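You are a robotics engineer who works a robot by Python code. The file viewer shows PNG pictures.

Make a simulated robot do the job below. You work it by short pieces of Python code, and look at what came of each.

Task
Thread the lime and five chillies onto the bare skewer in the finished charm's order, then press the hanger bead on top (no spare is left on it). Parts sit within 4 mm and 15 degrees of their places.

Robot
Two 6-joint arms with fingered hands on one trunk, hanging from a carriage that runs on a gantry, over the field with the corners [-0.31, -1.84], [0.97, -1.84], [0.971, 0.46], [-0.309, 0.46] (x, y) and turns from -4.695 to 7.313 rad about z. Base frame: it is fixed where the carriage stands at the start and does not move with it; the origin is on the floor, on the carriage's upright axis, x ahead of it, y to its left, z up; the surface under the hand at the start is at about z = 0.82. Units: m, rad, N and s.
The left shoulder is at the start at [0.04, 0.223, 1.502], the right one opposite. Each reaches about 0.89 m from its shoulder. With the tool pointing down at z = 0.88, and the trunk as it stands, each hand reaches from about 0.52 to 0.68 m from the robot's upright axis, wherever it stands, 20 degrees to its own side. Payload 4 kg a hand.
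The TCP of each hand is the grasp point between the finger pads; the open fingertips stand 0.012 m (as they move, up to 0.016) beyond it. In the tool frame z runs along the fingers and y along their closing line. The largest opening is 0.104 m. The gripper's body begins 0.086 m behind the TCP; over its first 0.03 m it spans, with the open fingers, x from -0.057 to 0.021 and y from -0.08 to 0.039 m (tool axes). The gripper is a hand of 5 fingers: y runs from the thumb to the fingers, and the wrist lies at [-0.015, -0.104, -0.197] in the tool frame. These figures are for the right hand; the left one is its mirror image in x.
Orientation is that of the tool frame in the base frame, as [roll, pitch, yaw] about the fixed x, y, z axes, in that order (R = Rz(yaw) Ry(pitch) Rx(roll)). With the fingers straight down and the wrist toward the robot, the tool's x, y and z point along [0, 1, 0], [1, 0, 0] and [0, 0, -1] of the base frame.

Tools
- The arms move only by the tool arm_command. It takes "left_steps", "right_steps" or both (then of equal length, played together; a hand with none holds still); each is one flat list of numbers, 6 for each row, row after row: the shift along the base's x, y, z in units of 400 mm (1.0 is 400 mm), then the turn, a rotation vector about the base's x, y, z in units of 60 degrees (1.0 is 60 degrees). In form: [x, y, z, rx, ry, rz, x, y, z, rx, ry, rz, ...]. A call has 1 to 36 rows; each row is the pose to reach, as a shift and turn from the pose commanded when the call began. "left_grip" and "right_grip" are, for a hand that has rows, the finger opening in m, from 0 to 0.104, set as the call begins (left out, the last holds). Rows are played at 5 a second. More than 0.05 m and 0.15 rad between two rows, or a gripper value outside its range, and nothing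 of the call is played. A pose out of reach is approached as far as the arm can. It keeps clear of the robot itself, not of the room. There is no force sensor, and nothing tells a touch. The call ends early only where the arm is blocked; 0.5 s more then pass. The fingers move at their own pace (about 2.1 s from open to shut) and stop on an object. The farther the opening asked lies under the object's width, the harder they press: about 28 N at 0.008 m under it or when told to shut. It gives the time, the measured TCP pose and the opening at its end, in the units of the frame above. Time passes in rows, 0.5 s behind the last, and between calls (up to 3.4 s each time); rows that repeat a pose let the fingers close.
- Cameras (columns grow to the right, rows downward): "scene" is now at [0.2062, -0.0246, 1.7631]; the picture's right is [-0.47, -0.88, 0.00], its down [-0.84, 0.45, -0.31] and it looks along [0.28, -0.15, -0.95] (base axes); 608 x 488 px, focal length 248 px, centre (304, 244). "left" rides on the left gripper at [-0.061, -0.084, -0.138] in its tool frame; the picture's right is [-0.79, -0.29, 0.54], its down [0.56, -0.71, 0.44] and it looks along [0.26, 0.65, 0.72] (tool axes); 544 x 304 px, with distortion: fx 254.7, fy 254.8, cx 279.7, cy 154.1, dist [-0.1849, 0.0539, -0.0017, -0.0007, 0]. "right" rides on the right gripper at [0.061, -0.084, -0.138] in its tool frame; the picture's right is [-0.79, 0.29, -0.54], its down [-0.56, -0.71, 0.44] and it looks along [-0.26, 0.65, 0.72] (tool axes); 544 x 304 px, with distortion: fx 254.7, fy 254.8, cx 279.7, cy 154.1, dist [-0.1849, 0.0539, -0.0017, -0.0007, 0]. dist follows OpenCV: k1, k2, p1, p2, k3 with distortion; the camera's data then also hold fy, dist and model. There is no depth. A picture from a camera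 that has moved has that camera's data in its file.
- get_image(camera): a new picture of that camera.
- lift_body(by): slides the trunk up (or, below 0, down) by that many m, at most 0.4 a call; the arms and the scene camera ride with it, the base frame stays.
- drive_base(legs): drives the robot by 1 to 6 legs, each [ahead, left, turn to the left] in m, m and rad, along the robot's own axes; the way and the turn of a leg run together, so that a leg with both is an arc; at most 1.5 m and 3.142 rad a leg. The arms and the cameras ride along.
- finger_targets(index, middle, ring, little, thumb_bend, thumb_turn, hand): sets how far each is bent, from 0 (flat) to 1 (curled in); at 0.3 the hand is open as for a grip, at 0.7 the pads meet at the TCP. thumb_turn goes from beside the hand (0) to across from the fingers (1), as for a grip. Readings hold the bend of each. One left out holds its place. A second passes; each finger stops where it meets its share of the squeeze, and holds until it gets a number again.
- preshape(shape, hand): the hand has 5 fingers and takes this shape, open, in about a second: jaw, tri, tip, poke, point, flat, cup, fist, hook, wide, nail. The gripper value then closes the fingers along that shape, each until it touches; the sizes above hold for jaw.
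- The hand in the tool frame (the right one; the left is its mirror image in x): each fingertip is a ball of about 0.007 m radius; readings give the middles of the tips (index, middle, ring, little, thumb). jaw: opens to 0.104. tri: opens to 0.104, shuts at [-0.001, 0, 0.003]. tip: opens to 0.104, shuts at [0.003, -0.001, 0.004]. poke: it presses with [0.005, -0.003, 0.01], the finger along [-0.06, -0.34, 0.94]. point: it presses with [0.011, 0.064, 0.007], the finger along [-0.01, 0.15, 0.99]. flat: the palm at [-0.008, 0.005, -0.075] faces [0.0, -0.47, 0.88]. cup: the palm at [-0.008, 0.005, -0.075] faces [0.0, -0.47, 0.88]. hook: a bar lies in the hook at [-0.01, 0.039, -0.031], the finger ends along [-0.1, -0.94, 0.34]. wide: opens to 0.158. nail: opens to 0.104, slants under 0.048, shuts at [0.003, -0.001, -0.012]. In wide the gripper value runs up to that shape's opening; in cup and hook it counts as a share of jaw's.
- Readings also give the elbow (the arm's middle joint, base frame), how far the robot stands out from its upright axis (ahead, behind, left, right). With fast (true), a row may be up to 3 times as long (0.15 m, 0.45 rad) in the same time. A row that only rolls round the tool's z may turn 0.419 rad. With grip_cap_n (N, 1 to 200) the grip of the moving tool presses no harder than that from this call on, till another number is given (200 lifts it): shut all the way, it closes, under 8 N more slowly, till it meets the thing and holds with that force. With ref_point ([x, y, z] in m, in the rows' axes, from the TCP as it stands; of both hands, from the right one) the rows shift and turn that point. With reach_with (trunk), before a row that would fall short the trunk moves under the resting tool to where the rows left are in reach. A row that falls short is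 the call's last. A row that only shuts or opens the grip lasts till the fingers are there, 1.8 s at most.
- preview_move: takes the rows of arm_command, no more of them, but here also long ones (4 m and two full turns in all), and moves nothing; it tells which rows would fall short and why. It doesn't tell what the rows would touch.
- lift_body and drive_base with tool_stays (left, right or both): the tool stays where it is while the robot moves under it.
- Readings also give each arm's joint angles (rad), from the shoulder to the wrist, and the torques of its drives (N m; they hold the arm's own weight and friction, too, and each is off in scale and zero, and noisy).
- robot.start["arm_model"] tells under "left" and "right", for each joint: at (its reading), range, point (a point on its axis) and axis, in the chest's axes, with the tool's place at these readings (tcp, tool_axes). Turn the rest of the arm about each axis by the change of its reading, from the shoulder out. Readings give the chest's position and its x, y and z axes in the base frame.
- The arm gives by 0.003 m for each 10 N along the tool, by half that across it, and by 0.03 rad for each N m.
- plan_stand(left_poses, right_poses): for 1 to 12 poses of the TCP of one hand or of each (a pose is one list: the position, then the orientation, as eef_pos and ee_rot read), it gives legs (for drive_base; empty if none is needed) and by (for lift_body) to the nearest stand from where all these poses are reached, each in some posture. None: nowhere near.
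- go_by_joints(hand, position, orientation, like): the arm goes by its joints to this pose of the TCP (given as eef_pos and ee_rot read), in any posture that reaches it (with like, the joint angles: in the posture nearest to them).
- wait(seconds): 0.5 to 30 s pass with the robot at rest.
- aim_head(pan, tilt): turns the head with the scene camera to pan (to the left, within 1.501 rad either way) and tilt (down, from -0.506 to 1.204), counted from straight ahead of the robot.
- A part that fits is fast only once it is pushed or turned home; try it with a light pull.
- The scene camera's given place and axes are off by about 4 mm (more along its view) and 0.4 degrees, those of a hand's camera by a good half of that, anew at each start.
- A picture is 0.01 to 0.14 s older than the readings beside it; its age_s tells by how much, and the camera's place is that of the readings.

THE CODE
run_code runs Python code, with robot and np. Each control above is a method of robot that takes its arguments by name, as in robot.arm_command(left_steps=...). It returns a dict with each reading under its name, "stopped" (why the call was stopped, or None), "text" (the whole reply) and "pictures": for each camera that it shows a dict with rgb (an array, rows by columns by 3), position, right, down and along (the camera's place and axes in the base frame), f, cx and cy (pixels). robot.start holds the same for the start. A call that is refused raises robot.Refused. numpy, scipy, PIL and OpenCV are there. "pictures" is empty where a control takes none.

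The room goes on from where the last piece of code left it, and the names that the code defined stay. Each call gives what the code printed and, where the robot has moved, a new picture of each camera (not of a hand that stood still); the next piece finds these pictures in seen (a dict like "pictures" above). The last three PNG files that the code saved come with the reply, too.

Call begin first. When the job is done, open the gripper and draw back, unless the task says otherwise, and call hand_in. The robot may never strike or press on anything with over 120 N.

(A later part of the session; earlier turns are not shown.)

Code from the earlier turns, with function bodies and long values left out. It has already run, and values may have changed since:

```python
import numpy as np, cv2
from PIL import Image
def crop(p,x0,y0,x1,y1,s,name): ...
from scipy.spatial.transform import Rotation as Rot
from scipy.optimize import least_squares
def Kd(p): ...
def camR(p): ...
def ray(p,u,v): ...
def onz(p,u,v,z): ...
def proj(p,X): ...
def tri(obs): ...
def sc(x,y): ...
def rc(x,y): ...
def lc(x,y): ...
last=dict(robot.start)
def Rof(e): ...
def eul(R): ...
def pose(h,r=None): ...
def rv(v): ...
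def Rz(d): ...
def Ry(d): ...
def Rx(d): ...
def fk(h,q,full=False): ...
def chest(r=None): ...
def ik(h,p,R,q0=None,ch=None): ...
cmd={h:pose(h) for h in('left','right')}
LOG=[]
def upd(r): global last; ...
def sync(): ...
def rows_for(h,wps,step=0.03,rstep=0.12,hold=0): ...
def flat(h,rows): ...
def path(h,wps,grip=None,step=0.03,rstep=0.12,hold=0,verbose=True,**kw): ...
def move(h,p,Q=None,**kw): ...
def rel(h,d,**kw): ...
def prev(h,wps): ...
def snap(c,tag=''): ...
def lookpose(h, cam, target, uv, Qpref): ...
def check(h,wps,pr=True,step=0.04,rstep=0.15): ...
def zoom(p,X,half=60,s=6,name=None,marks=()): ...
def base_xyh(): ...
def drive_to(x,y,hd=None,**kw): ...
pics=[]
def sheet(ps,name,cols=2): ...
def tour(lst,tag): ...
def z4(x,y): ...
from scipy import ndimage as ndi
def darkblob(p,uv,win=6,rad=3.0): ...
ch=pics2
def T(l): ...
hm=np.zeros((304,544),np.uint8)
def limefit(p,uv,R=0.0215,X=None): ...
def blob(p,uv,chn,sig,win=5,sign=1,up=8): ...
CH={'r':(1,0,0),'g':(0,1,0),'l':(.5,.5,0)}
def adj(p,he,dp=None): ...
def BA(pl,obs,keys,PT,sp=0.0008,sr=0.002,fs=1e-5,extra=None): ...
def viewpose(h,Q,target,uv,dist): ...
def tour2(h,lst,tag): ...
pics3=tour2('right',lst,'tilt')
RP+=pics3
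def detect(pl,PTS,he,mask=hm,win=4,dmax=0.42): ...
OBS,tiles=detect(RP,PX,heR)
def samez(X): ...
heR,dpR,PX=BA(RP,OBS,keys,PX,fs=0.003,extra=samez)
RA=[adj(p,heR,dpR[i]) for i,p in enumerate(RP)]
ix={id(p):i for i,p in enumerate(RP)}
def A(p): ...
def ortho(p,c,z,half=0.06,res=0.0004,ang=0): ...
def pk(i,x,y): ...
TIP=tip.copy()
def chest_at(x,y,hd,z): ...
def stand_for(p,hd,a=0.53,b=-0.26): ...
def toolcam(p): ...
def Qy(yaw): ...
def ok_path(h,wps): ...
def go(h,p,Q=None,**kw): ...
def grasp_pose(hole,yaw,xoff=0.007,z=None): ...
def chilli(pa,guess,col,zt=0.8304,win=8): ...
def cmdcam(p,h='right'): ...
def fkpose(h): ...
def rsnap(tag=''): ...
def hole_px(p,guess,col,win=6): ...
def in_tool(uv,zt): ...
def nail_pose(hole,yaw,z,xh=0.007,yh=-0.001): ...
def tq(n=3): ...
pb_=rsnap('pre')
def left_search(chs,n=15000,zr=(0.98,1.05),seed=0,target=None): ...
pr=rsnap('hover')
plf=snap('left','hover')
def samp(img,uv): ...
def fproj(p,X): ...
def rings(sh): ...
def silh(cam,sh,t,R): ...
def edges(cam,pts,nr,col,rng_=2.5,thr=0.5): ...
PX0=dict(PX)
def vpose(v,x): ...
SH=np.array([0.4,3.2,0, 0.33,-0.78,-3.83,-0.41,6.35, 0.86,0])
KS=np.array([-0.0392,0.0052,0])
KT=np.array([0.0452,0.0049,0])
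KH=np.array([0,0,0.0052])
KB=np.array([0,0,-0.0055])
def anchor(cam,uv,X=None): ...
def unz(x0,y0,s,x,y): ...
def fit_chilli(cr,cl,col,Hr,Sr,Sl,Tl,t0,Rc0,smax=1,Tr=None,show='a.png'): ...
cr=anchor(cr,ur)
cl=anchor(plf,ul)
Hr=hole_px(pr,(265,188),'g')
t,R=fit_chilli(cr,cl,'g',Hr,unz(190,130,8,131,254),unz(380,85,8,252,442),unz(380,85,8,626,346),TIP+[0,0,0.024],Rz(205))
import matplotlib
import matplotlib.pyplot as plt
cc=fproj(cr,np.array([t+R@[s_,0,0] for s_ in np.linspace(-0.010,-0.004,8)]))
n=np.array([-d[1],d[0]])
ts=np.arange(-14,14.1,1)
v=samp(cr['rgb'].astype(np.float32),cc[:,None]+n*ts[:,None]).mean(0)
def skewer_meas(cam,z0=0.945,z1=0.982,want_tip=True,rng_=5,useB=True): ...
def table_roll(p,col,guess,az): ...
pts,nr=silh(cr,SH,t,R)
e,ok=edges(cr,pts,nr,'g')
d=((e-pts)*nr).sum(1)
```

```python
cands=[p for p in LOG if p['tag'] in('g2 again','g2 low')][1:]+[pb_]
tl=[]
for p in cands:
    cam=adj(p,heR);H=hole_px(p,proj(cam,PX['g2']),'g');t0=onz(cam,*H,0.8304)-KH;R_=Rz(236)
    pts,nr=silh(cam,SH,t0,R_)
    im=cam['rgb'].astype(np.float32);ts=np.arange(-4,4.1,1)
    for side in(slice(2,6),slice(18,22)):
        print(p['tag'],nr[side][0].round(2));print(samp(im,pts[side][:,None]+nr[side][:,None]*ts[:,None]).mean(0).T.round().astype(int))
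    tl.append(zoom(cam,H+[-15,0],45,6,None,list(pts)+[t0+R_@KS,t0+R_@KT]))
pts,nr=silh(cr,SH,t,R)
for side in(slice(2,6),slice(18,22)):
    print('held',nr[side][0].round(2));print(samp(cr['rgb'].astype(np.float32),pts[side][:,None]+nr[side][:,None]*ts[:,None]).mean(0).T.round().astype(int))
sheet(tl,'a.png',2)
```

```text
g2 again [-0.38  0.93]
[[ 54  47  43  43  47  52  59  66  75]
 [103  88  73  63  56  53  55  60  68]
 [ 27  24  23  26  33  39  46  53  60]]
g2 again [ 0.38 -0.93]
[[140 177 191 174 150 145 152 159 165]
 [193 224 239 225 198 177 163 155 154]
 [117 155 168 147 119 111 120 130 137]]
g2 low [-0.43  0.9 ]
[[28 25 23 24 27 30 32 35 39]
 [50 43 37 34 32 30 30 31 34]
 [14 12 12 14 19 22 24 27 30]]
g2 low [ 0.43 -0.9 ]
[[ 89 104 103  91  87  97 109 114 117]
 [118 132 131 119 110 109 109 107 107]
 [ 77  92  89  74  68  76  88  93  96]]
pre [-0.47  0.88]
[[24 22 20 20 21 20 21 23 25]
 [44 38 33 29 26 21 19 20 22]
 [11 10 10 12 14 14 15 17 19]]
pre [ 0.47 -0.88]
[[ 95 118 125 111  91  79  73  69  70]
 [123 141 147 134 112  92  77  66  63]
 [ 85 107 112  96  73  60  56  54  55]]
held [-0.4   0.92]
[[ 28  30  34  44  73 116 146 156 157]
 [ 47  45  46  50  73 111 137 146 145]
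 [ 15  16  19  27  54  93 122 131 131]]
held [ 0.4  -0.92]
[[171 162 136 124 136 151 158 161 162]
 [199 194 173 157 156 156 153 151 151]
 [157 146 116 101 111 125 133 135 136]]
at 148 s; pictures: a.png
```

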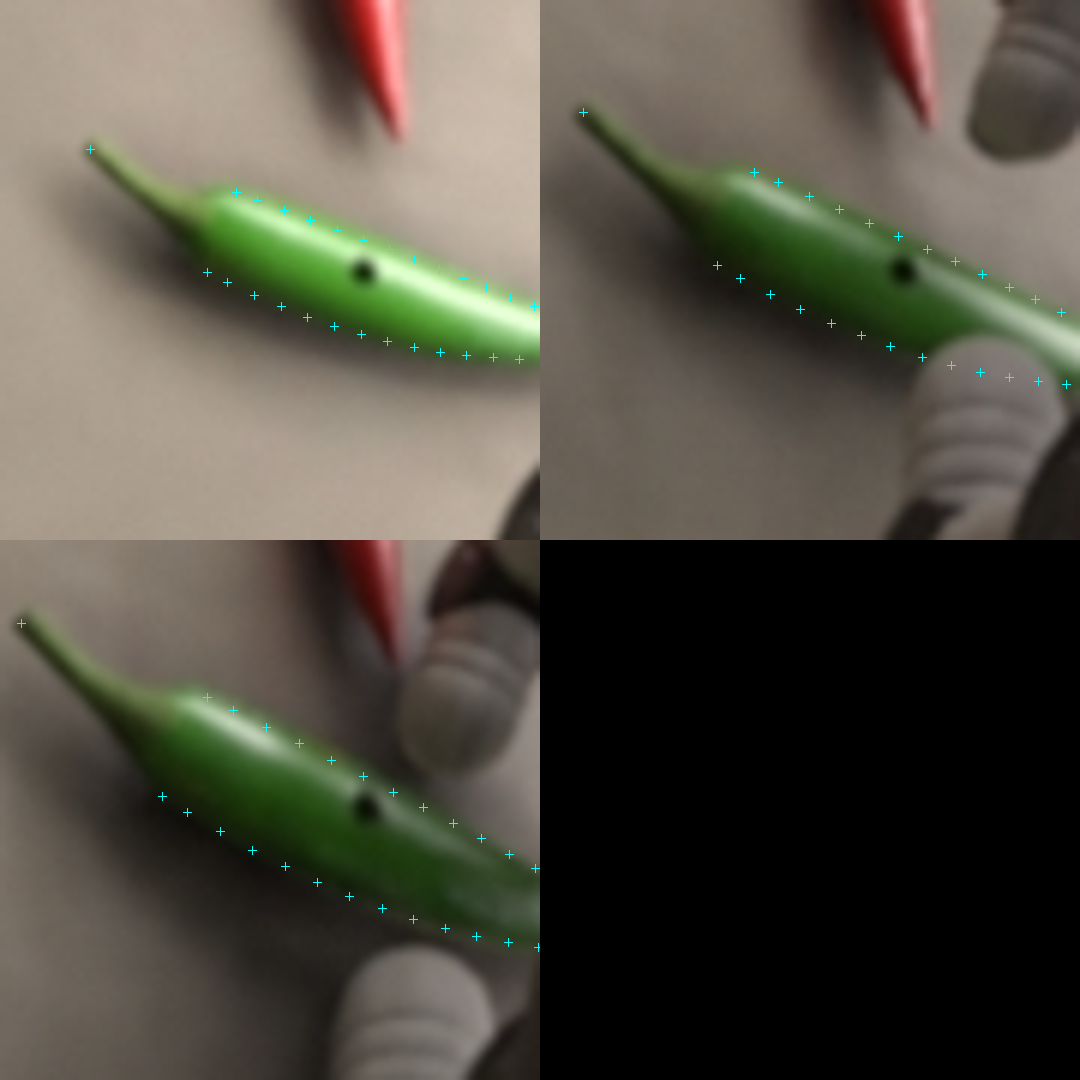

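```python
SH=np.array([0.4,2.8,0.65, 0.33,-0.78,-3.83,-0.41,6.45, 0.86,0])
cr=adj(pr,heR);cr=anchor(cr,skewer_meas(cr));cl=anchor(plf,skewer_meas(plf,useB=False))
t,R=fit_chilli(cr,cl,'g',Hr,unz(190,130,8,131,254),unz(380,85,8,252,442),unz(380,85,8,626,346),TIP+[0,0,0.024],Rz(205))
# static scene model for tracking
def allrays(cam):
    K,d=Kd(cam);yy,xx=np.mgrid[:304,:544];xy=cv2.undistortPointsIter(np.stack([xx,yy],-1).reshape(-1,1,2).astype(float),K,d,None,None,(3,40,1e-8))[:,0]
    return np.c_[xy,np.ones(len(xy))].reshape(304,544,3)
RAYS=allrays(cr)
BOXES=[([0.546,-0.217,0.82],[0.846,-0.127,0.832]),([0.5887,-0.194,0.83],[0.6327,-0.150,0.852]),([0.596,-0.1868,0.85],[0.6254,-0.1574,0.856]),([0.7595,-0.194,0.83],[0.8035,-0.150,0.852])]
def depthmap(cam,spheres=()):
    D=RAYS@camR(cam).T;o=cam['position']
    lam=np.where(D[...,2]<-0.05,(0.8205-o[2])/np.minimum(D[...,2],-0.05),np.inf)
    for lo,hi in BOXES:
        a=(np.array(lo)-o)/D;b=(np.array(hi)-o)/D;t1=np.minimum(a,b).max(2);t2=np.maximum(a,b).min(2)
        lam=np.where((t1<t2)&(t1>0),np.minimum(lam,t1),lam)
    for c_,r_ in spheres:
        oc=o-c_;A_=(D*D).sum(2);B_=D@oc;C2=oc@oc-r_*r_;di=B_*B_-A_*C2
        lam=np.where(di>0,np.minimum(lam,(-B_-np.sqrt(np.abs(di)))/A_),lam)
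    lam=ndi.minimum_filter(lam,5)
    return o+D*np.minimum(lam,5)[...,None]
def hp(p):
    g=np.log(p['rgb'].astype(np.float32)+12)
    return cv2.GaussianBlur(g,(0,0),0.9)-cv2.GaussianBlur(g,(0,0),3.5)
def make_ref(cam,spheres=(),excl=()):
    X=depthmap(cam,spheres);m=(X[...,0]>0.3)&(X[...,0]<1.15)&(X[...,1]>-0.50)&(X[...,1]<0.09)&(X[...,2]>0.8)
    ex=cv2.dilate(hm,np.ones((31,31),np.uint8))
    def cap(a,b,r_):
        pts=np.linspace(a,b,12)
        for q_ in pts:
            z_=(q_-cam['position'])@cam['along']
            if z_>0.05 and z_/np.linalg.norm(q_-cam['position'])>0.5: u=fproj(cam,q_);cv2.circle(ex,(int(u[0]),int(u[1])),int(r_*255/z_)+7,1,-1)
    cap(np.array([0.7815,-0.172,0.875]),np.array([0.7815,-0.172,0.97]),0.045);cap(np.array([0.7815,-0.172,0.97]),np.array([0.7815,-0.172,1.01]),0.012);cap(TIP-[0,0,0.115],TIP,0.002)
    for e in excl: cap(*e)
    m&=ex==0;m[:8]=m[-8:]=False;m[:,:8]=False;m[:,-8:]=False
    h=hp(cam);gm=np.hypot(ndi.sobel(h,0),ndi.sobel(h,1)).sum(2)*m
    sel=gm>np.sort(gm.ravel())[-5000]
    return dict(cam=cam,X=X[sel],I=h[sel],sel=sel,m=m)
def track(ref,p,prior,pr_=True):
    # prior: camera dict with a guess of the pose
    h=hp(p);hb=cv2.GaussianBlur(h,(0,0),1.5);Ib=cv2.GaussianBlur(hp(ref['cam']),(0,0),1.5)[ref['sel']]
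    def mk(x):
        q=dict(prior);q['rgb']=p['rgb'];q['position']=prior['position']+x[:3]*1e-3;q['right'],q['down'],q['along']=(rv(x[3:]*3e-3)@camR(prior)).T;return q
    u0=fproj(prior,ref['X']);ui=np.clip(u0.round().astype(int),0,[543,303]);ok=(u0[:,0]>6)&(u0[:,0]<538)&(u0[:,1]>6)&(u0[:,1]<298)&(ref.get('occ',hm)[ui[:,1],ui[:,0]]==0)
    X=ref['X'][ok];x=np.zeros(6)
    for img,I in((hb,Ib[ok]),(h,ref['I'][ok])):
        s=least_squares(lambda x:(samp(img,fproj(mk(x),X))-I).ravel(),x,loss='cauchy',f_scale=0.02,diff_step=None,jac=lambda x,img=img:np.stack([(samp(img,fproj(mk(x+e*0.1),X))-samp(img,fproj(mk(x-e*0.1),X))).ravel()/0.2 for e in np.eye(6)],1),max_nfev=15);x=s.x
    if pr_: print('track',x.round(2),'rms %.4f of %.4f'%(np.sqrt((s.fun**2).mean()),np.sqrt((I**2).mean())))
    return mk(x)
REF=make_ref(cr,[(PX['lime'],0.023)],[(t+R@KS,t+R@KT,0.009)])
REF['occ']=cv2.dilate(hm,np.ones((21,21),np.uint8));u=fproj(cr,np.array([t+R@KS,t])).astype(int);cv2.line(REF['occ'],tuple(u[0]),tuple(u[1]),1,36)
v=cr['rgb'].copy();v[~REF['m']]//=3;v[REF['sel']]=(0,255,255)
for lo,hi in BOXES:
    for x_ in(lo[0],hi[0]):
        for y_ in(lo[1],hi[1]): cv2.circle(v,tuple(fproj(cr,np.array([x_,y_,hi[2]])).round().astype(int)),1,(255,0,0),-1)
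Image.fromarray(v).resize((1088,608)).save('b.png')
def incam(cam,t,R): return camR(cam).T@(t-cam['position']),camR(cam).T@R
OBJ=incam(cr,t,R)
```

```text
res [ 0.3  0.2 -1.9 -0.8  0.5  0.3  0.8  0.4 -0.   0.6  0.1  0.2 -0.2  0.  -0.4 -0.4  0.   0.1 -0.7 -0.1  0.3  0.6]
sd mm/centirad [0.11 0.31 0.39 2.95 0.94 0.92 0.15] bias 0.39
centre-TIP mm [ 1.68 -0.23 23.83] bottom-TIP [ 1.56 -0.25 18.34] roll,pitch,yaw [  -0.3   -1.3 -154.1]
at 148 s; pictures: a.png, b.png
```

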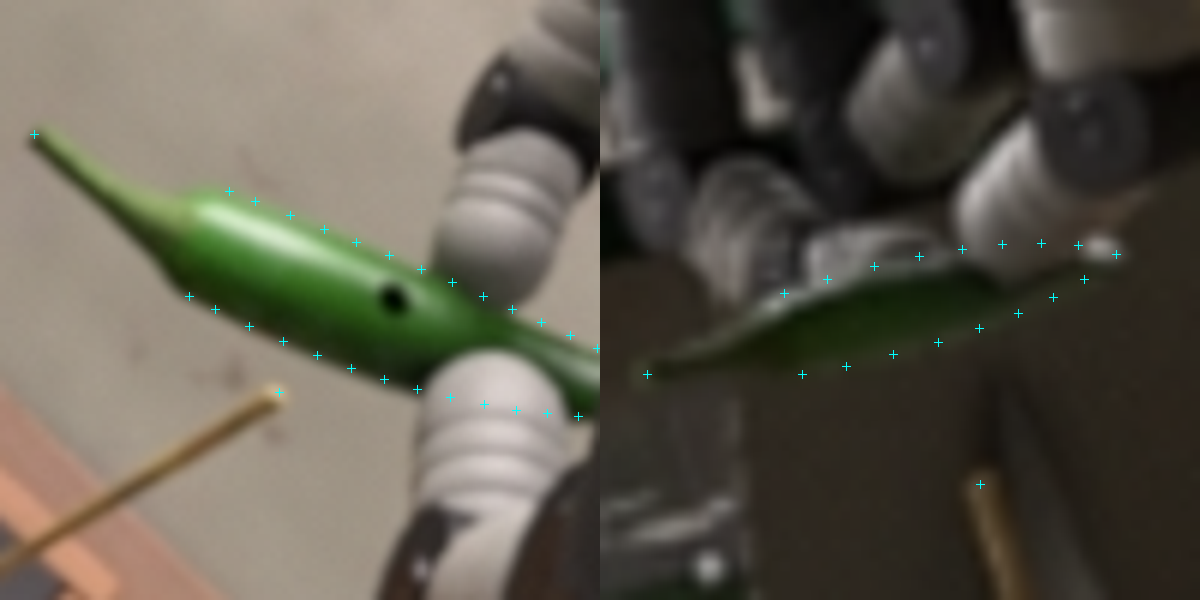

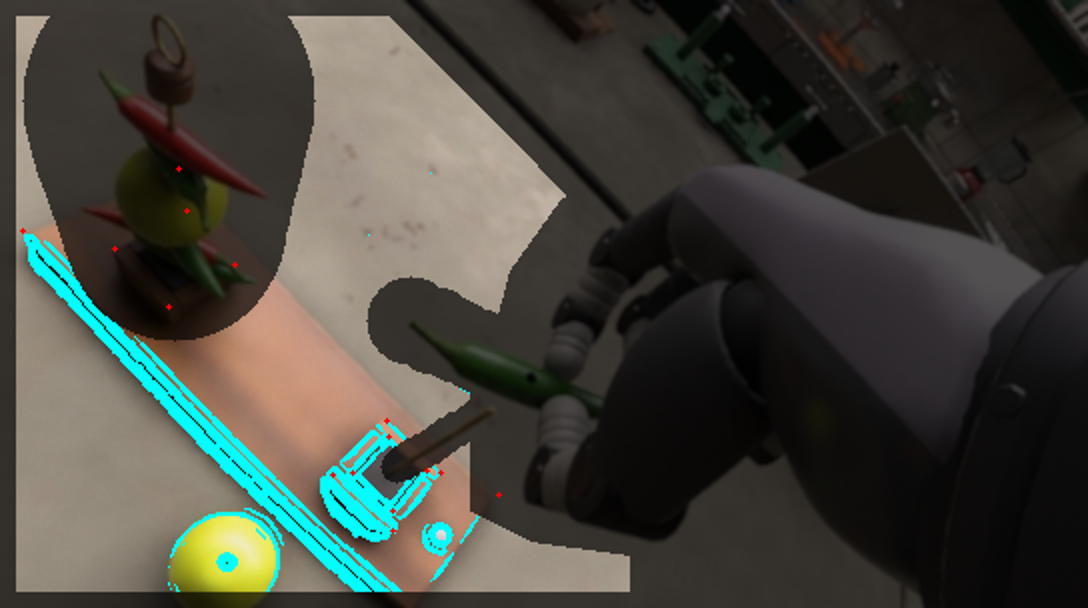

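```python
use=[A(p) for p in [RP[0],pics[0],pics[1],pics[2],pics[3],pics[4],RP[17],ch[3],pics3[0],pics3[2],pics3[5]]]
rowsA=[];rhs=[];inf=[];tl=[]
for q in use:
    o,n,os=skewer_meas(q,0.95,0.98,False)
    tp=skewer_meas(q);t0=fproj(q,TIP);d=np.array([n[1],-n[0]])
    J=np.stack([(fproj(q,TIP+e*1e-3)-t0) for e in np.eye(3)],1)
    v=TIP-q['position'];el=np.degrees(np.arcsin(-v[2]/np.linalg.norm(v)));az=np.degrees(np.arctan2(-v[1],-v[0]))
    print('az %4.0f el %3.0f d %.2f across'%(az,el,np.linalg.norm(v)),np.round(os,2),'along %.2f'%((tp-t0)@d),'Jn',(n@J).round(2),'Jd',(d@J).round(2))
    tl.append(zoom(q,TIP,8,15,None,[TIP]))
for q in(cr,cl): tl.append(zoom(q,TIP,8,15,None,[TIP]))
sheet(tl,'a.png',5)
```

```text
az -164 el  58 d 0.27 across [ 0.31 -2.89] along 0.23 Jn [ 0.28 -0.98  0.  ] Jd [0.81 0.23 0.53]
az  149 el  70 d 0.24 across [ 0.15 -1.05] along 1.07 Jn [-0.58 -0.97 -0.  ] Jd [ 0.93 -0.55  0.4 ]
az  148 el  64 d 0.19 across [ 0.1  -0.92] along 0.72 Jn [-0.76 -1.2  -0.  ] Jd [ 1.09 -0.68  0.64]
az  173 el  58 d 0.19 across [ 0.2 -1.5] along 0.06 Jn [-0.16 -1.34  0.  ] Jd [ 1.14 -0.15  0.71]
az -162 el  60 d 0.19 across [-0.25 -3.57] along 0.69 Jn [ 0.43 -1.31  0.  ] Jd [1.14 0.37 0.69]
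az  108 el  60 d 0.19 across [0.11 0.11] along 1.43 Jn [-1.31 -0.41 -0.  ] Jd [ 0.36 -1.13  0.7 ]
az  170 el  70 d 0.20 across [-0.06 -1.88] along 0.85 Jn [-0.23 -1.33  0.  ] Jd [ 1.26 -0.24  0.48]
az -165 el  32 d 0.29 across [ 0.05 -1.97] along -0.74 Jn [ 0.27 -0.95  0.01] Jd [0.48 0.19 0.83]
az  172 el  34 d 0.28 across [ 0.17 -1.6 ] along 3.97 Jn [-0.12 -0.94  0.  ] Jd [ 0.52 -0.06  0.8 ]
az  155 el  21 d 0.30 across [ 0.12 -0.78] along -0.85 Jn [-0.38 -0.81  0.  ] Jd [ 0.3  -0.12  0.84]
az -152 el   8 d 0.28 across [-0.44 -3.81] along -1.79 Jn [ 0.45 -0.86 -0.  ] Jd [0.12 0.06 0.99]
at 148 s; pictures: a.png
```

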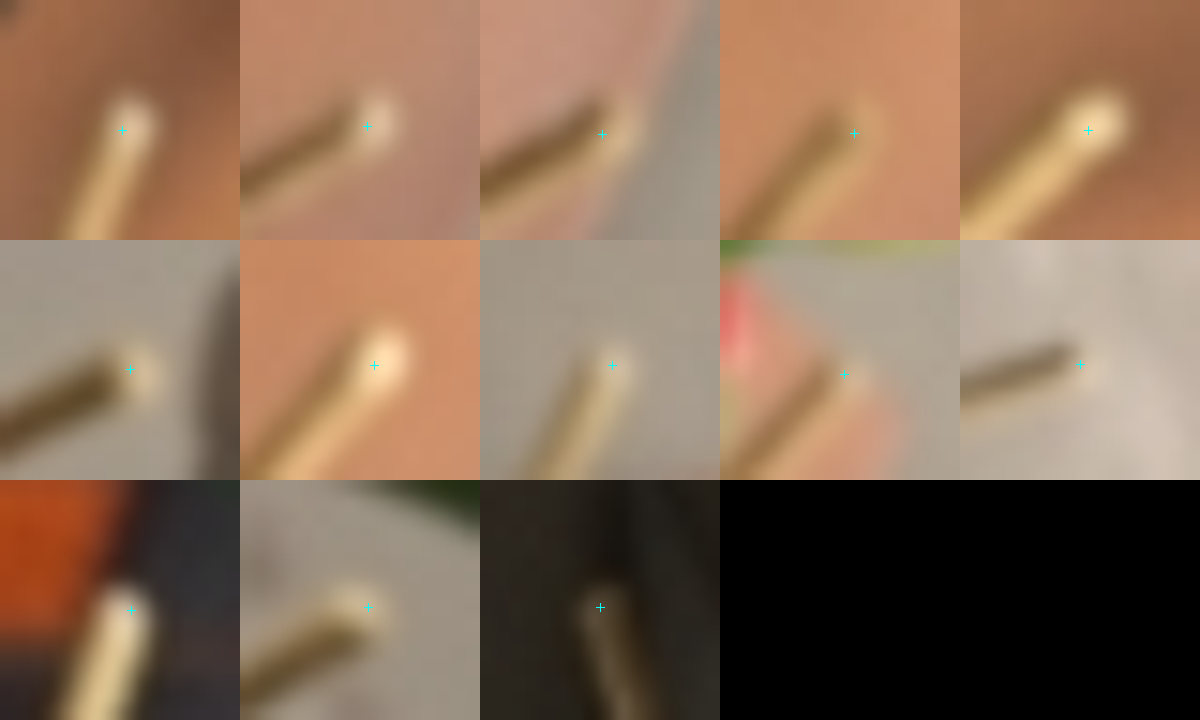

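```python
def stains(cam,mask):
    g=np.log(cam['rgb'].astype(np.float32)[...,1]+5);s=1.6
    a=ndi.gaussian_filter(g,s,order=(0,2));b=ndi.gaussian_filter(g,s,order=(2,0));c=ndi.gaussian_filter(g,s,order=(1,1))
    lm=((a+b)/2-np.sqrt(((a-b)/2)**2+c*c))*s*s
    pk_=(lm==ndi.maximum_filter(lm,11))&(lm>0.006)&mask
    return [(x_,y_,lm[y_,x_]) for y_,x_ in zip(*np.nonzero(pk_))]
Xd=depthmap(cr);mk_=REF['m']&(abs(Xd[...,2]-0.8205)<1e-4)&(Xd[...,1]<-0.225)
st=stains(cr,mk_);print(st)
MAP={k:PX0[k].copy() for k in ['r1','r2','r3','g1','g3','g4','limehole','screw','lime']}
for j,(u,v,w) in enumerate(st):
    if w>0.008:
        c_,_=blob(cr,(u,v),(0,1,0),1.6,2);MAP['s%02d'%j]=onz(cr,*c_,0.8205)
print({k:v for k,v in MAP.items() if k[0]=='s'})
extra=[p for p in LOG if p['cam']=='right' and p['tag'] in('',)]+[pr]
PL=RP+extra;tiles=[];OB2=[o for o in OBS]
def stain_px(q,X,win=2):
    d=np.linalg.norm(X-q['position']);return blob(q,fproj(q,X),(0,1,0),max(1.1,1.6*0.36/d),win)
for i,p in enumerate(PL):
    q=RA[i] if i<len(RA) else adj(p,heR)
    for k,X in MAP.items():
        if not(k[0]=='s' and k!='screw'): continue
        d=np.linalg.norm(X-q['position']);uv=fproj(q,X)
        if (X-q['position'])@q['along']<0.62*d or d>0.48 or not(8<uv[0]<536 and 8<uv[1]<296) or hm[int(uv[1]),int(uv[0])]: continue
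        c_,st_=stain_px(q,X)
        if c_ is None or not 0.8<st_<8: continue
        OB2.append((i,k,c_));a=zoom(q,c_,12,4,None,[c_]);a=np.clip((a-a.mean())*3+128,0,255).astype(np.uint8);cv2.putText(a,f'{len(OB2)-1} {k}',(2,12),0,0.4,(255,255,255));tiles.append(a)
sheet(tiles,'a.png',12)
```

```text
[]
{'screw': array([ 0.5606, -0.1724,  0.8344])}
Traceback (most recent call last):
  File "code52", line 28, in <module>
    sheet(tiles,'a.png',12)
    ~~~~~^^^^^^^^^^^^^^^^^^
  File "code10", line 24, in sheet
    Image.fromarray(np.vstack([np.hstack(ims[i:i+cols]) for i in range(0,len(ims),cols)])).save(name)
                    ~~~~~~~~~^^^^^^^^^^^^^^^^^^^^^^^^^^^^^^^^^^^^^^^^^^^^^^^^^^^^^^^^^^^^
ValueError: need at least one array to concatenate
at 148 s; pictures: none, as the robot has not moved
```

```python
mk_=REF['m']&(Xd[...,2]<0.829)&(Xd[...,1]<-0.225)
st=stains(cr,mk_);print(st)
for j,(u,v,w) in enumerate(st):
    if w>0.009:
        c_,_=blob(cr,(u,v),(0,1,0),1.6,2);MAP['s%02d'%j]=onz(cr,*c_,0.8205)
print({k:v for k,v in MAP.items() if k[0]=='s'})
tiles=[];OB2=[o for o in OBS]
for i,p in enumerate(PL):
    q=RA[i] if i<len(RA) else adj(p,heR)
    for k,X in MAP.items():
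        if not(k[0]=='s' and k!='screw'): continue
        d=np.linalg.norm(X-q['position']);uv=fproj(q,X)
        if (X-q['position'])@q['along']<0.62*d or d>0.48 or not(8<uv[0]<536 and 8<uv[1]<296) or hm[int(uv[1]),int(uv[0])]: continue
        c_,st_=stain_px(q,X)
        if c_ is None or not 0.8<st_<8: continue
        OB2.append((i,k,c_));a=zoom(q,c_,12,4).astype(float);a=np.clip((a-a.mean())*3+128,0,255).astype(np.uint8);cv2.circle(a,(48,48),1,(0,255,255));cv2.putText(a,f'{len(OB2)-1} {k}',(2,12),0,0.4,(255,255,255));tiles.append(a)
sheet(tiles,'a.png',12)
```

```text
[(np.int64(197), np.int64(25), np.float32(0.021226827)), (np.int64(166), np.int64(68), np.float32(0.011228192)), (np.int64(174), np.int64(73), np.float32(0.020171301)), (np.int64(216), np.int64(85), np.float32(0.028290972)), (np.int64(271), np.int64(94), np.float32(0.0063572167)), (np.int64(177), np.int64(101), np.float32(0.01499026)), (np.int64(203), np.int64(112), np.float32(0.018421097)), (np.int64(210), np.int64(112), np.float32(0.025356187)), (np.int64(183), np.int64(116), np.float32(0.035922047)), (np.int64(192), np.int64(116), np.float32(0.013901685)), (np.int64(185), np.int64(123), np.float32(0.015817981)), (np.int64(206), np.int64(123), np.float32(0.016716836)), (np.int64(198), np.int64(137), np.float32(0.009959737)), (np.int64(175), np.int64(149), np.float32(0.017822936)), (np.int64(223), np.int64(197), np.float32(0.0120691685))]
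{'screw': array([ 0.5606, -0.1724,  0.8344]), 's00': array([ 0.887 , -0.4703,  0.8205]), 's01': array([ 0.8265, -0.3387,  0.8205]), 's02': array([ 0.811 , -0.3422,  0.8205]), 's03': array([ 0.7573, -0.3931,  0.8205]), 's05': array([ 0.7659, -0.3093,  0.8205]), 's06': array([ 0.7292, -0.3302,  0.8205]), 's07': array([ 0.7225, -0.3399,  0.8205]), 's08': array([ 0.742 , -0.2986,  0.8205]), 's09': array([ 0.7341, -0.3095,  0.8205]), 's10': array([ 0.7303, -0.2917,  0.8205]), 's11': array([ 0.7122, -0.3207,  0.8205]), 's12': array([ 0.7028, -0.2917,  0.8205]), 's13': array([ 0.7091, -0.2501,  0.8205]), 's14': array([ 0.6149, -0.2494,  0.8205])}
at 148 s; pictures: a.png
```

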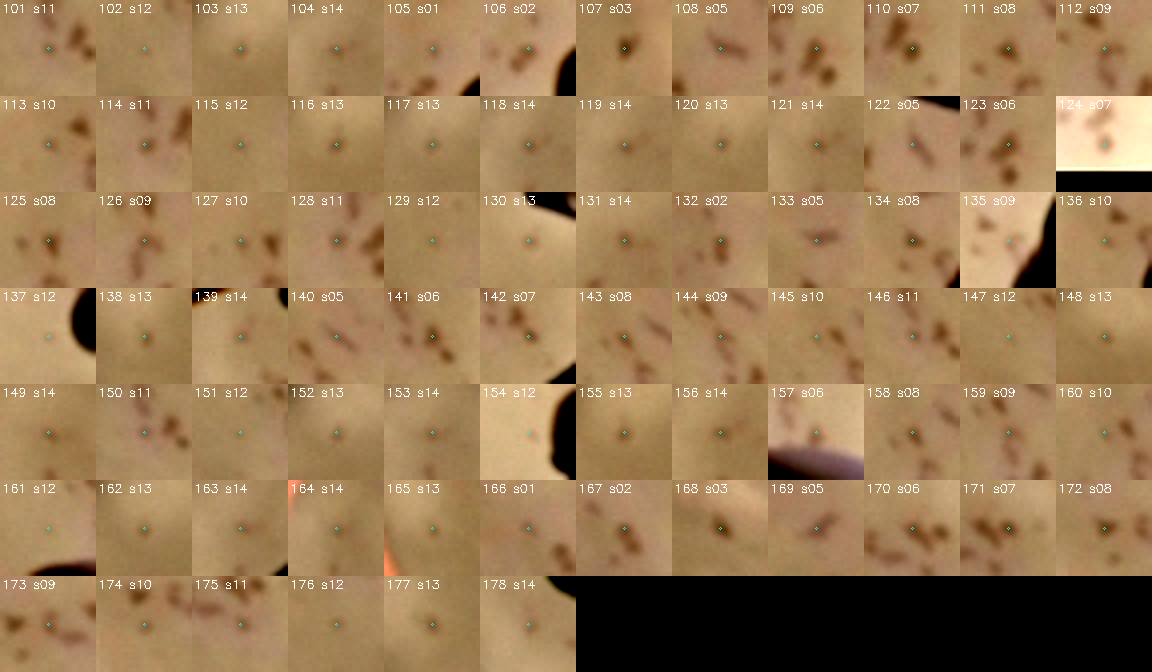

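```python
good=['s03','s07','s08','s10','s11','s12','s13','s14']
OB3=[o for j,o in enumerate(OB2) if (j<len(OBS) or (o[1] in good and j not in(154,157,164,165)))]
i=len(PL)-1
o_,_=detect([pr],{k:MAP[k] for k in('limehole','lime','screw')},heR);OB3+=[(i,k,c_) for _,k,c_ in o_];print(o_)
PT3={**PX0,**{k:MAP[k] for k in good}};keys3=list(PT3)
def samez2(X):
    z=np.array([X[k][2] for k in good]);return np.r_[samez(X),(z-z.mean())/0.0002]
_proj=proj;proj=lambda p,X:(fproj(p,np.asarray(X)) if 'dist' in p else _proj(p,X))
he3,dp3,PX3=BA(PL,OB3,keys3,PT3,fs=0.003,extra=samez2)
RA3=[adj(p,he3,dp3[j]) for j,p in enumerate(PL)]
print(dp3[-1]*1000)
# skewer axis from across-shaft measures
ii=[ix[id(p)] for p in [RP[0],pics[0],pics[1],pics[2],pics[3],pics[4],RP[17],ch[3],pics3[0],pics3[2],pics3[5]]]+[i]
for z0,z1 in((0.955,0.98),(0.91,0.94),(0.868,0.89)):
    A_=[];b_=[]
    for j in ii:
        q=RA3[j];Xm=np.r_[TIP[:2],(z0+z1)/2];u=fproj(q,Xm)
        if hm[int(u[1]),int(u[0])]: continue
        o,n,os=skewer_meas(q,z0,z1,False,rng_=2.5,useB=False);J=np.stack([(fproj(q,Xm+e*1e-3)-u) for e in np.eye(3)],1);A_.append((n@J)[:2]);b_.append(o)
    A_=np.array(A_);b_=np.array(b_);s=least_squares(lambda x:A_@x-b_,[0,0],loss='soft_l1',f_scale=0.2);print(z0,s.x,s.fun.round(2))
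print(fproj(RA3[-1],TIP))
```

```text
[(0, 'limehole', array([112.6426, 281.5428])), (0, 'lime', array([113.179 , 280.8753])), (0, 'screw', array([219.8411, 266.9338]))]
rms px 0.12100722985330957 cost 42.408369993119166 he [-0.0002  0.0023 -0.005  -0.0049  0.0009 -0.003  -0.0018] sd [0.0008 0.0008 0.0009 0.0016 0.0017 0.0014 0.0017]
r2 [ 0.504  -0.0428  0.8304] [0.0007 0.0006 0.0009]
g1 [ 0.5407 -0.1076  0.8301] [0.0006 0.0006 0.0009]
r1 [ 0.4923 -0.285   0.8303] [0.0008 0.0007 0.0011]
r3 [ 0.3681 -0.1546  0.8303] [0.0007 0.0006 0.0009]
g2 [0.4004 0.011  0.8303] [0.0007 0.0007 0.001 ]
g3 [ 0.2517 -0.1871  0.8303] [0.0008 0.0007 0.0011]
g4 [ 0.2009 -0.0609  0.8303] [0.0008 0.0008 0.0011]
limehole [ 0.6395 -0.0851  0.8653] [0.0006 0.0006 0.001 ]
screw [ 0.5609 -0.1718  0.8344] [0.0006 0.0006 0.001 ]
lime [ 0.6392 -0.0856  0.8445] [0.0006 0.0006 0.001 ]
s03 [ 0.757  -0.3943  0.8195] [0.0009 0.001  0.0011]
s07 [ 0.7223 -0.341   0.8195] [0.0008 0.0008 0.0011]
s08 [ 0.7421 -0.2993  0.8196] [0.0008 0.0007 0.0011]
s10 [ 0.7303 -0.2922  0.8196] [0.0008 0.0007 0.0011]
s11 [ 0.7119 -0.3216  0.8195] [0.0008 0.0007 0.0011]
s12 [ 0.7027 -0.2926  0.8195] [0.0007 0.0007 0.0011]
s13 [ 0.7089 -0.2505  0.8196] [0.0007 0.0006 0.0011]
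s14 [ 0.6143 -0.2502  0.8195] [0.0007 0.0006 0.0011]
[ 0.3241 -0.5583 -0.0392 -0.5293  0.0231  0.0626]
0.955 [0.1036 0.6893] [-0.2  -0.09  0.01 -0.15  0.21  0.16  0.15 -0.05 -0.13 -0.05  0.39 -0.  ]
0.91 [0.0541 0.7129] [ 0.05  0.16 -0.21 -0.08  0.14  0.05  0.01  0.11 -0.11 -0.07  0.09]
0.868 [0.0689 0.8942] [-0.04 -0.08 -0.03 -0.    0.11 -0.06  0.15  0.01 -0.09  0.    0.14]
[245.9027 203.7017]
at 148 s; pictures: none, as the robot has not moved
```

```python
heR=he3;TIP=TIP+np.array([0.00010,0.00069,0.0001]);MAP={k:v for k,v in PX3.items() if k!='g2'}
g2now=PX['g2'];PX=dict(PX3)
def occ_default():
    o=cv2.dilate(hm,np.ones((7,7),np.uint8));cv2.rectangle(o,(255,200),(345,275),1,-1);return o
def pnp(p,occ=None,skew=(0.93,0.965),verbose=True,prior=None,win=4):
    q0=prior or adj(p,heR);q0=dict(q0);q0['rgb']=p['rgb'];occ=occ_default() if occ is None else occ
    def mk(x):
        q=dict(q0);q['position']=q0['position']+x[:3]*1e-3;q['right'],q['down'],q['along']=(rv(x[3:]*1e-3)@camR(q0)).T;return q
    x=np.zeros(6)
    for it in range(2):
        q=mk(x);Xs=[];U=[];SG=[];names=[]
        for k,X in MAP.items():
            d=np.linalg.norm(X-q['position']);uv=fproj(q,X)
            if (X-q['position'])@q['along']<0.62*d or d>0.6 or not(7<uv[0]<537 and 7<uv[1]<297) or occ[int(uv[1]),int(uv[0])]: continue
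            w=win if it==0 else 2
            if k=='lime':
                o=limefit(q,uv)
                if o is None or o[2]>0.35: continue
                c_,sg=o[0],0.3
            elif k=='screw': c_,st_=blob(q,uv,(-.5,0,1),0.0035*255/d,w,-1);sg=0.2
            elif k[0]=='s':
                c_,st_=stain_px(q,X,min(w,3));sg=0.25
                if not 0.7<st_<8: continue
            else:
                c_,st_=blob(q,uv,CH[k[0]],max(1.1,0.0013*255/d),w);sg=0.2
                if st_<6: continue
            if c_ is None or np.linalg.norm(c_-uv)>(5 if it==0 else 1.5): continue
            Xs.append(X);U.append(c_);SG.append(sg);names.append(k)
        Xs=np.array(Xs).reshape(-1,3);U=np.array(U).reshape(-1,2);SG=np.array(SG)
        if skew:
            o,n,os=skewer_meas(q,*skew,False,rng_=4 if it==0 else 2,useB=False);Xm=np.r_[TIP[:2],np.mean(skew)];um=fproj(q,Xm)+n*o
        def f(x):
            q=mk(x);r=[x[:3]/0.8,x[3:]/2.0,((fproj(q,Xs)-U)/SG[:,None]).ravel()]
            if skew: r.append([(fproj(q,Xm)-um)@n/0.25])
            return np.concatenate(r)
        s=least_squares(f,x,loss='soft_l1',f_scale=1.5);x=s.x
    if verbose: print('pnp',x.round(1),names,'res rms %.2f max %.1f'%(np.sqrt((s.fun[6:]**2).mean()),abs(s.fun[6:]).max()),'skewer res',s.fun[-1].round(1))
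    return mk(x)
def occ_chilli(cam,t,R):
    o=occ_default();u=fproj(cam,np.array([t+R@KS,t,t+R@KT])).astype(int);cv2.line(o,tuple(u[0]),tuple(u[1]),1,34);cv2.line(o,tuple(u[1]),tuple(u[2]),1,34);return o
OCC=occ_chilli(cr,t,R)
cr=pnp(pr,OCC);print(fproj(cr,TIP))
cl=anchor(plf,skewer_meas(plf,useB=False))
t,R=fit_chilli(cr,cl,'g',Hr,unz(190,130,8,131,254),unz(380,85,8,252,442),unz(380,85,8,626,346),TIP+[0,0,0.024],Rz(205),show=None)
OBJ=incam(cr,t,R)
tR=np.mean([p['tool'][1].T@(q['position']-p['tool'][0]) for p,q in zip(PL,RA3)],0)
RR=Rot.from_matrix([p['tool'][1].T@camR(q) for p,q in zip(PL,RA3)]).mean().as_matrix()
print('chilli in tool',tR+RR@OBJ[0])
```

```text
pnp [ 0.3 -0.7 -0.  -0.3 -0.1 -0.1] ['limehole', 'screw', 'lime', 's03', 's07', 's08', 's10', 's11', 's12', 's13', 's14'] res rms 0.86 max 3.7 skewer res 0.4
[245.2691 204.2908]
res [ 0.3  0.2 -2.3 -0.9  0.7  0.3  0.8  0.4 -0.   0.5  0.2  0.3 -0.2  0.  -0.4 -0.5  0.   0.1 -0.8 -0.1  0.3  0.6]
sd mm/centirad [0.11 0.32 0.39 2.92 0.95 0.93 0.15] bias 0.36
centre-TIP mm [ 1.39 -0.83 23.8 ] bottom-TIP [ 1.27 -0.87 18.31] roll,pitch,yaw [  -0.2   -1.3 -154.1]
chilli in tool [ 0.0146 -0.0062 -0.0082]
at 148 s; pictures: none, as the robot has not moved
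```

```python
def state(col='g',tag='servo',show=None,left=True):
    p=rsnap(tag);q=pnp(p,OCC,skew=(0.92,0.955),verbose=False)
    H=hole_px(p,Hr,col);t=q['position']+camR(q)@OBJ[0];R=camR(q)@OBJ[1]
    b=(t+R@KB-TIP)*1e3
    print('cmd z %.4f'%cmd['right'][0][2],'bottom-TIP',b.round(2),'top',((t+R@KH-TIP)*1e3).round(2),'hole px moved',(H-Hr).round(2),'tq',last['right_joint torques'][3:6],'w',last['right_width'])
    ims=[zoom(q,Hr+[-20,5],50,5,None,[t+R@KS,t+R@KH,TIP])]
    if left:
        l=snap('left',tag);c2=dict(cl);c2['rgb']=l['rgb'];a=zoom(c2,TIP+[0,0,0.003],25,10,None,[t+R@KS,t+R@KT,t+R@KB,TIP]);ims.append((255*(a/255.)**0.7).astype(np.uint8))
    return b,H-Hr,ims,q
ims=[]
b=np.array([1.27,-0.87,18.3])
for gap in(10,5):
    rel('right',-np.array([b[0],b[1],b[2]-gap])*1e-3,step=0.004,hold=2,verbose=False)
    b,dh,im,q=state();ims+=im
sheet(ims,'a.png')
```

```text
cmd z 0.9947 bottom-TIP [-0.76 -1.01 10.95] top [-0.52 -0.95 21.64] hole px moved [0.04 0.02] tq [7.47, -1.23, 0.49] w 0.005
cmd z 0.9888 bottom-TIP [-0.34  0.12  5.02] top [-0.1   0.18 15.72] hole px moved [ 0.01 -0.01] tq [8.09, -1.18, 0.43] w 0.005
at 150 s; pictures: scene, right, a.png
```

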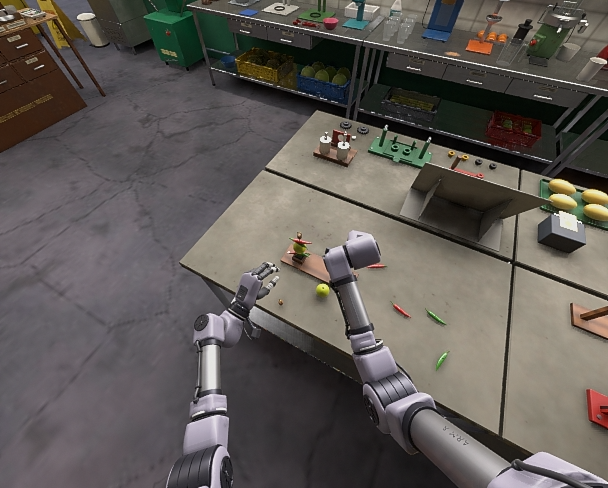

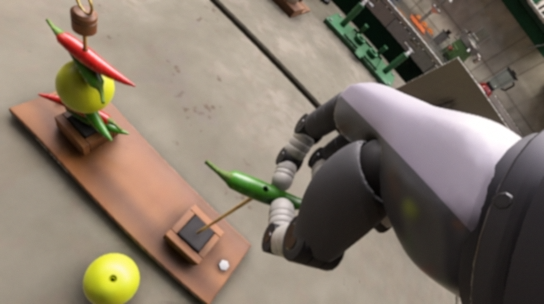

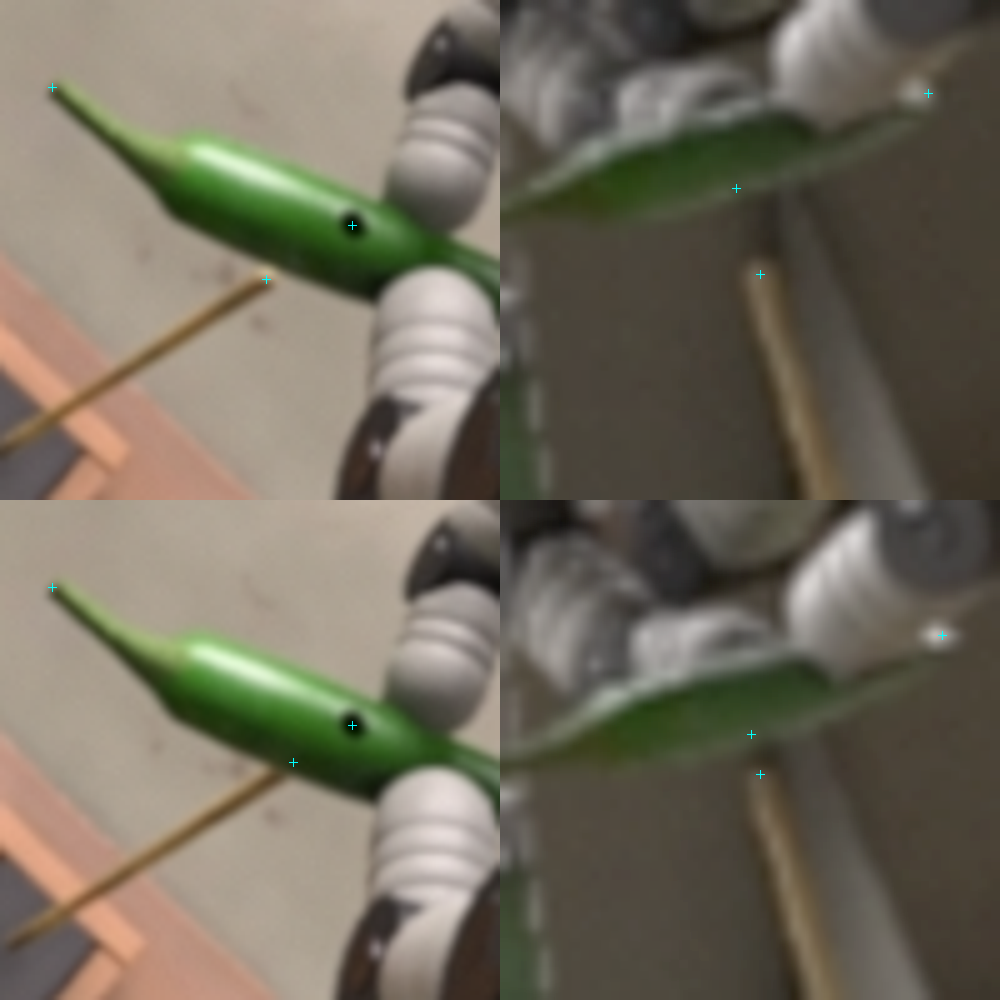

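```python
ims=[]
for i in range(5):
    rel('right',[-0.5*b[0]*1e-3,-0.5*b[1]*1e-3,-0.002],hold=2,verbose=False)
    b,dh,im,q=state();ims+=im
    if np.linalg.norm(dh)>0.9: print('chilli moved');break
sheet(ims[-6:],'a.png')
```

```text
cmd z 0.9868 bottom-TIP [0.3  0.45 2.75] top [ 0.52  0.49 13.45] hole px moved [ 0.03 -0.05] tq [7.88, -1.22, 0.44] w 0.005
cmd z 0.9848 bottom-TIP [0.31 0.41 1.21] top [ 0.53  0.45 11.91] hole px moved [-0.01 -0.01] tq [7.48, -1.14, 0.5] w 0.005
cmd z 0.9828 bottom-TIP [ 0.42  0.65 -1.37] top [0.65 0.72 9.32] hole px moved [ 0.03 -0.01] tq [7.98, -1.12, 0.48] w 0.005
cmd z 0.9808 bottom-TIP [ 0.48  0.61 -3.4 ] top [0.71 0.68 7.29] hole px moved [ 0.04 -0.04] tq [7.98, -1.23, 0.42] w 0.005
cmd z 0.9788 bottom-TIP [-0.29  0.09 -4.49] top [-0.06  0.14  6.21] hole px moved [0.04 0.02] tq [7.64, -1.07, 0.41] w 0.005
at 154 s; pictures: scene, right, a.png
```

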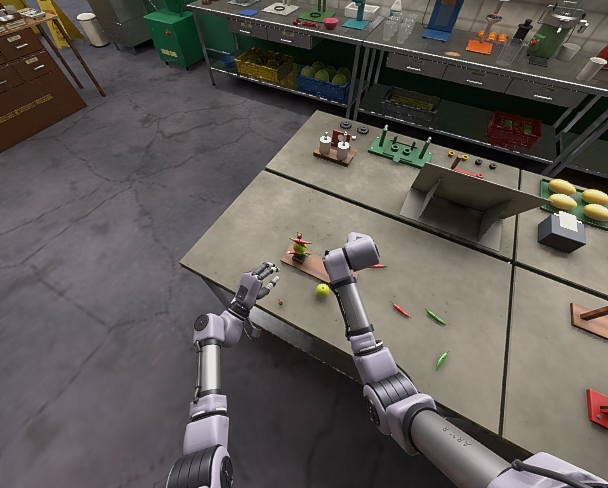

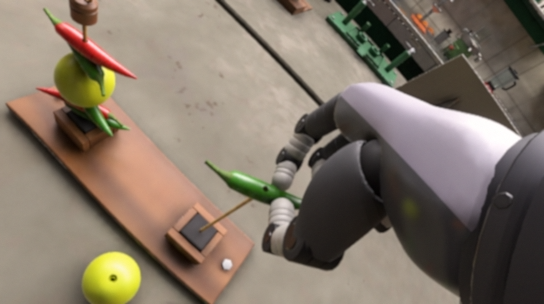

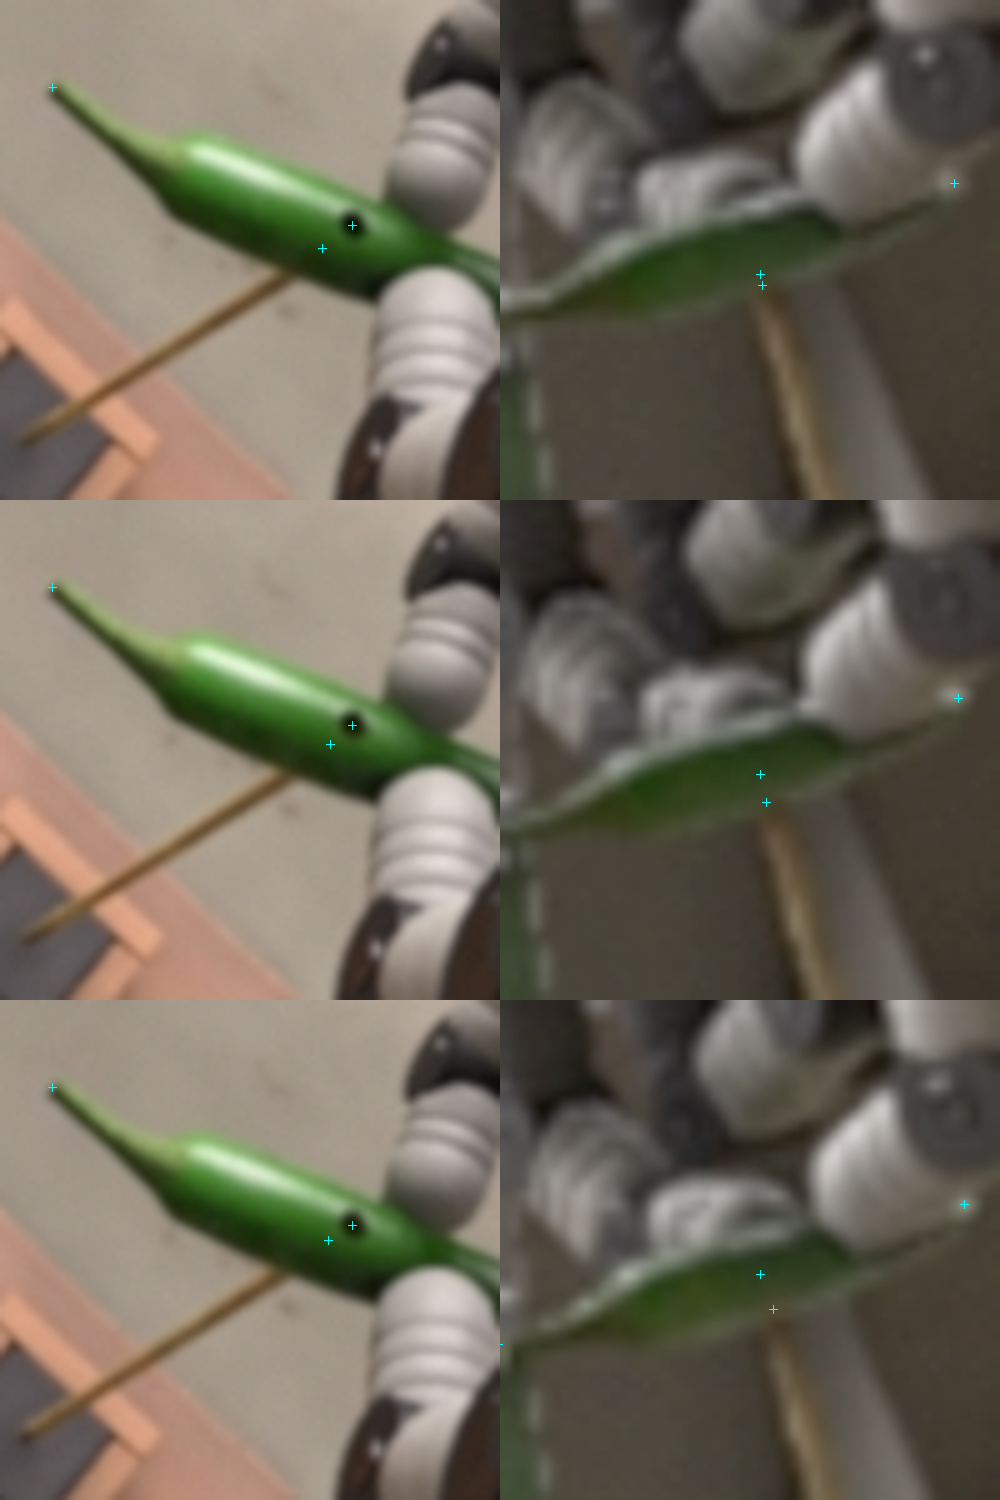

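```python
ims=[]
for dz in(3,3,4,6,8):
    rel('right',[-0.5*b[0]*1e-3,-0.5*b[1]*1e-3,-dz*1e-3],step=0.003,hold=2,verbose=False)
    b,dh,im,q=state();ims+=im
    if b[2]>-8 and np.linalg.norm(dh)>0.9: print('chilli moved');break
sheet([ims[2],ims[3],ims[-2],ims[-1]],'a.png')
```

```text
cmd z 0.9758 bottom-TIP [ 0.05 -0.55 -8.3 ] top [ 0.27 -0.49  2.4 ] hole px moved [ 0.49 -1.13] tq [7.81, -1.23, 0.43] w 0.005
cmd z 0.9728 bottom-TIP [ -0.22   0.12 -10.54] top [0.02 0.19 0.15] hole px moved [1.11 2.15] tq [7.63, -1.16, 0.47] w 0.005
cmd z 0.9688 bottom-TIP [ -0.23  -0.07 -15.45] top [-0.02 -0.02 -4.75] hole px moved [0.62 0.41] tq [7.81, -1.21, 0.4] w 0.005
cmd z 0.9628 bottom-TIP [  0.04  -0.55 -21.12] top [  0.26  -0.49 -10.42] hole px moved [0.24 0.71] tq [7.65, -1.24, 0.37] w 0.005
cmd z 0.9548 bottom-TIP [  0.34   0.46 -29.21] top [  0.57   0.53 -18.51] hole px moved [0.02 0.36] tq [7.48, -1.29, 0.41] w 0.005
at 159 s; pictures: scene, right, a.png
```

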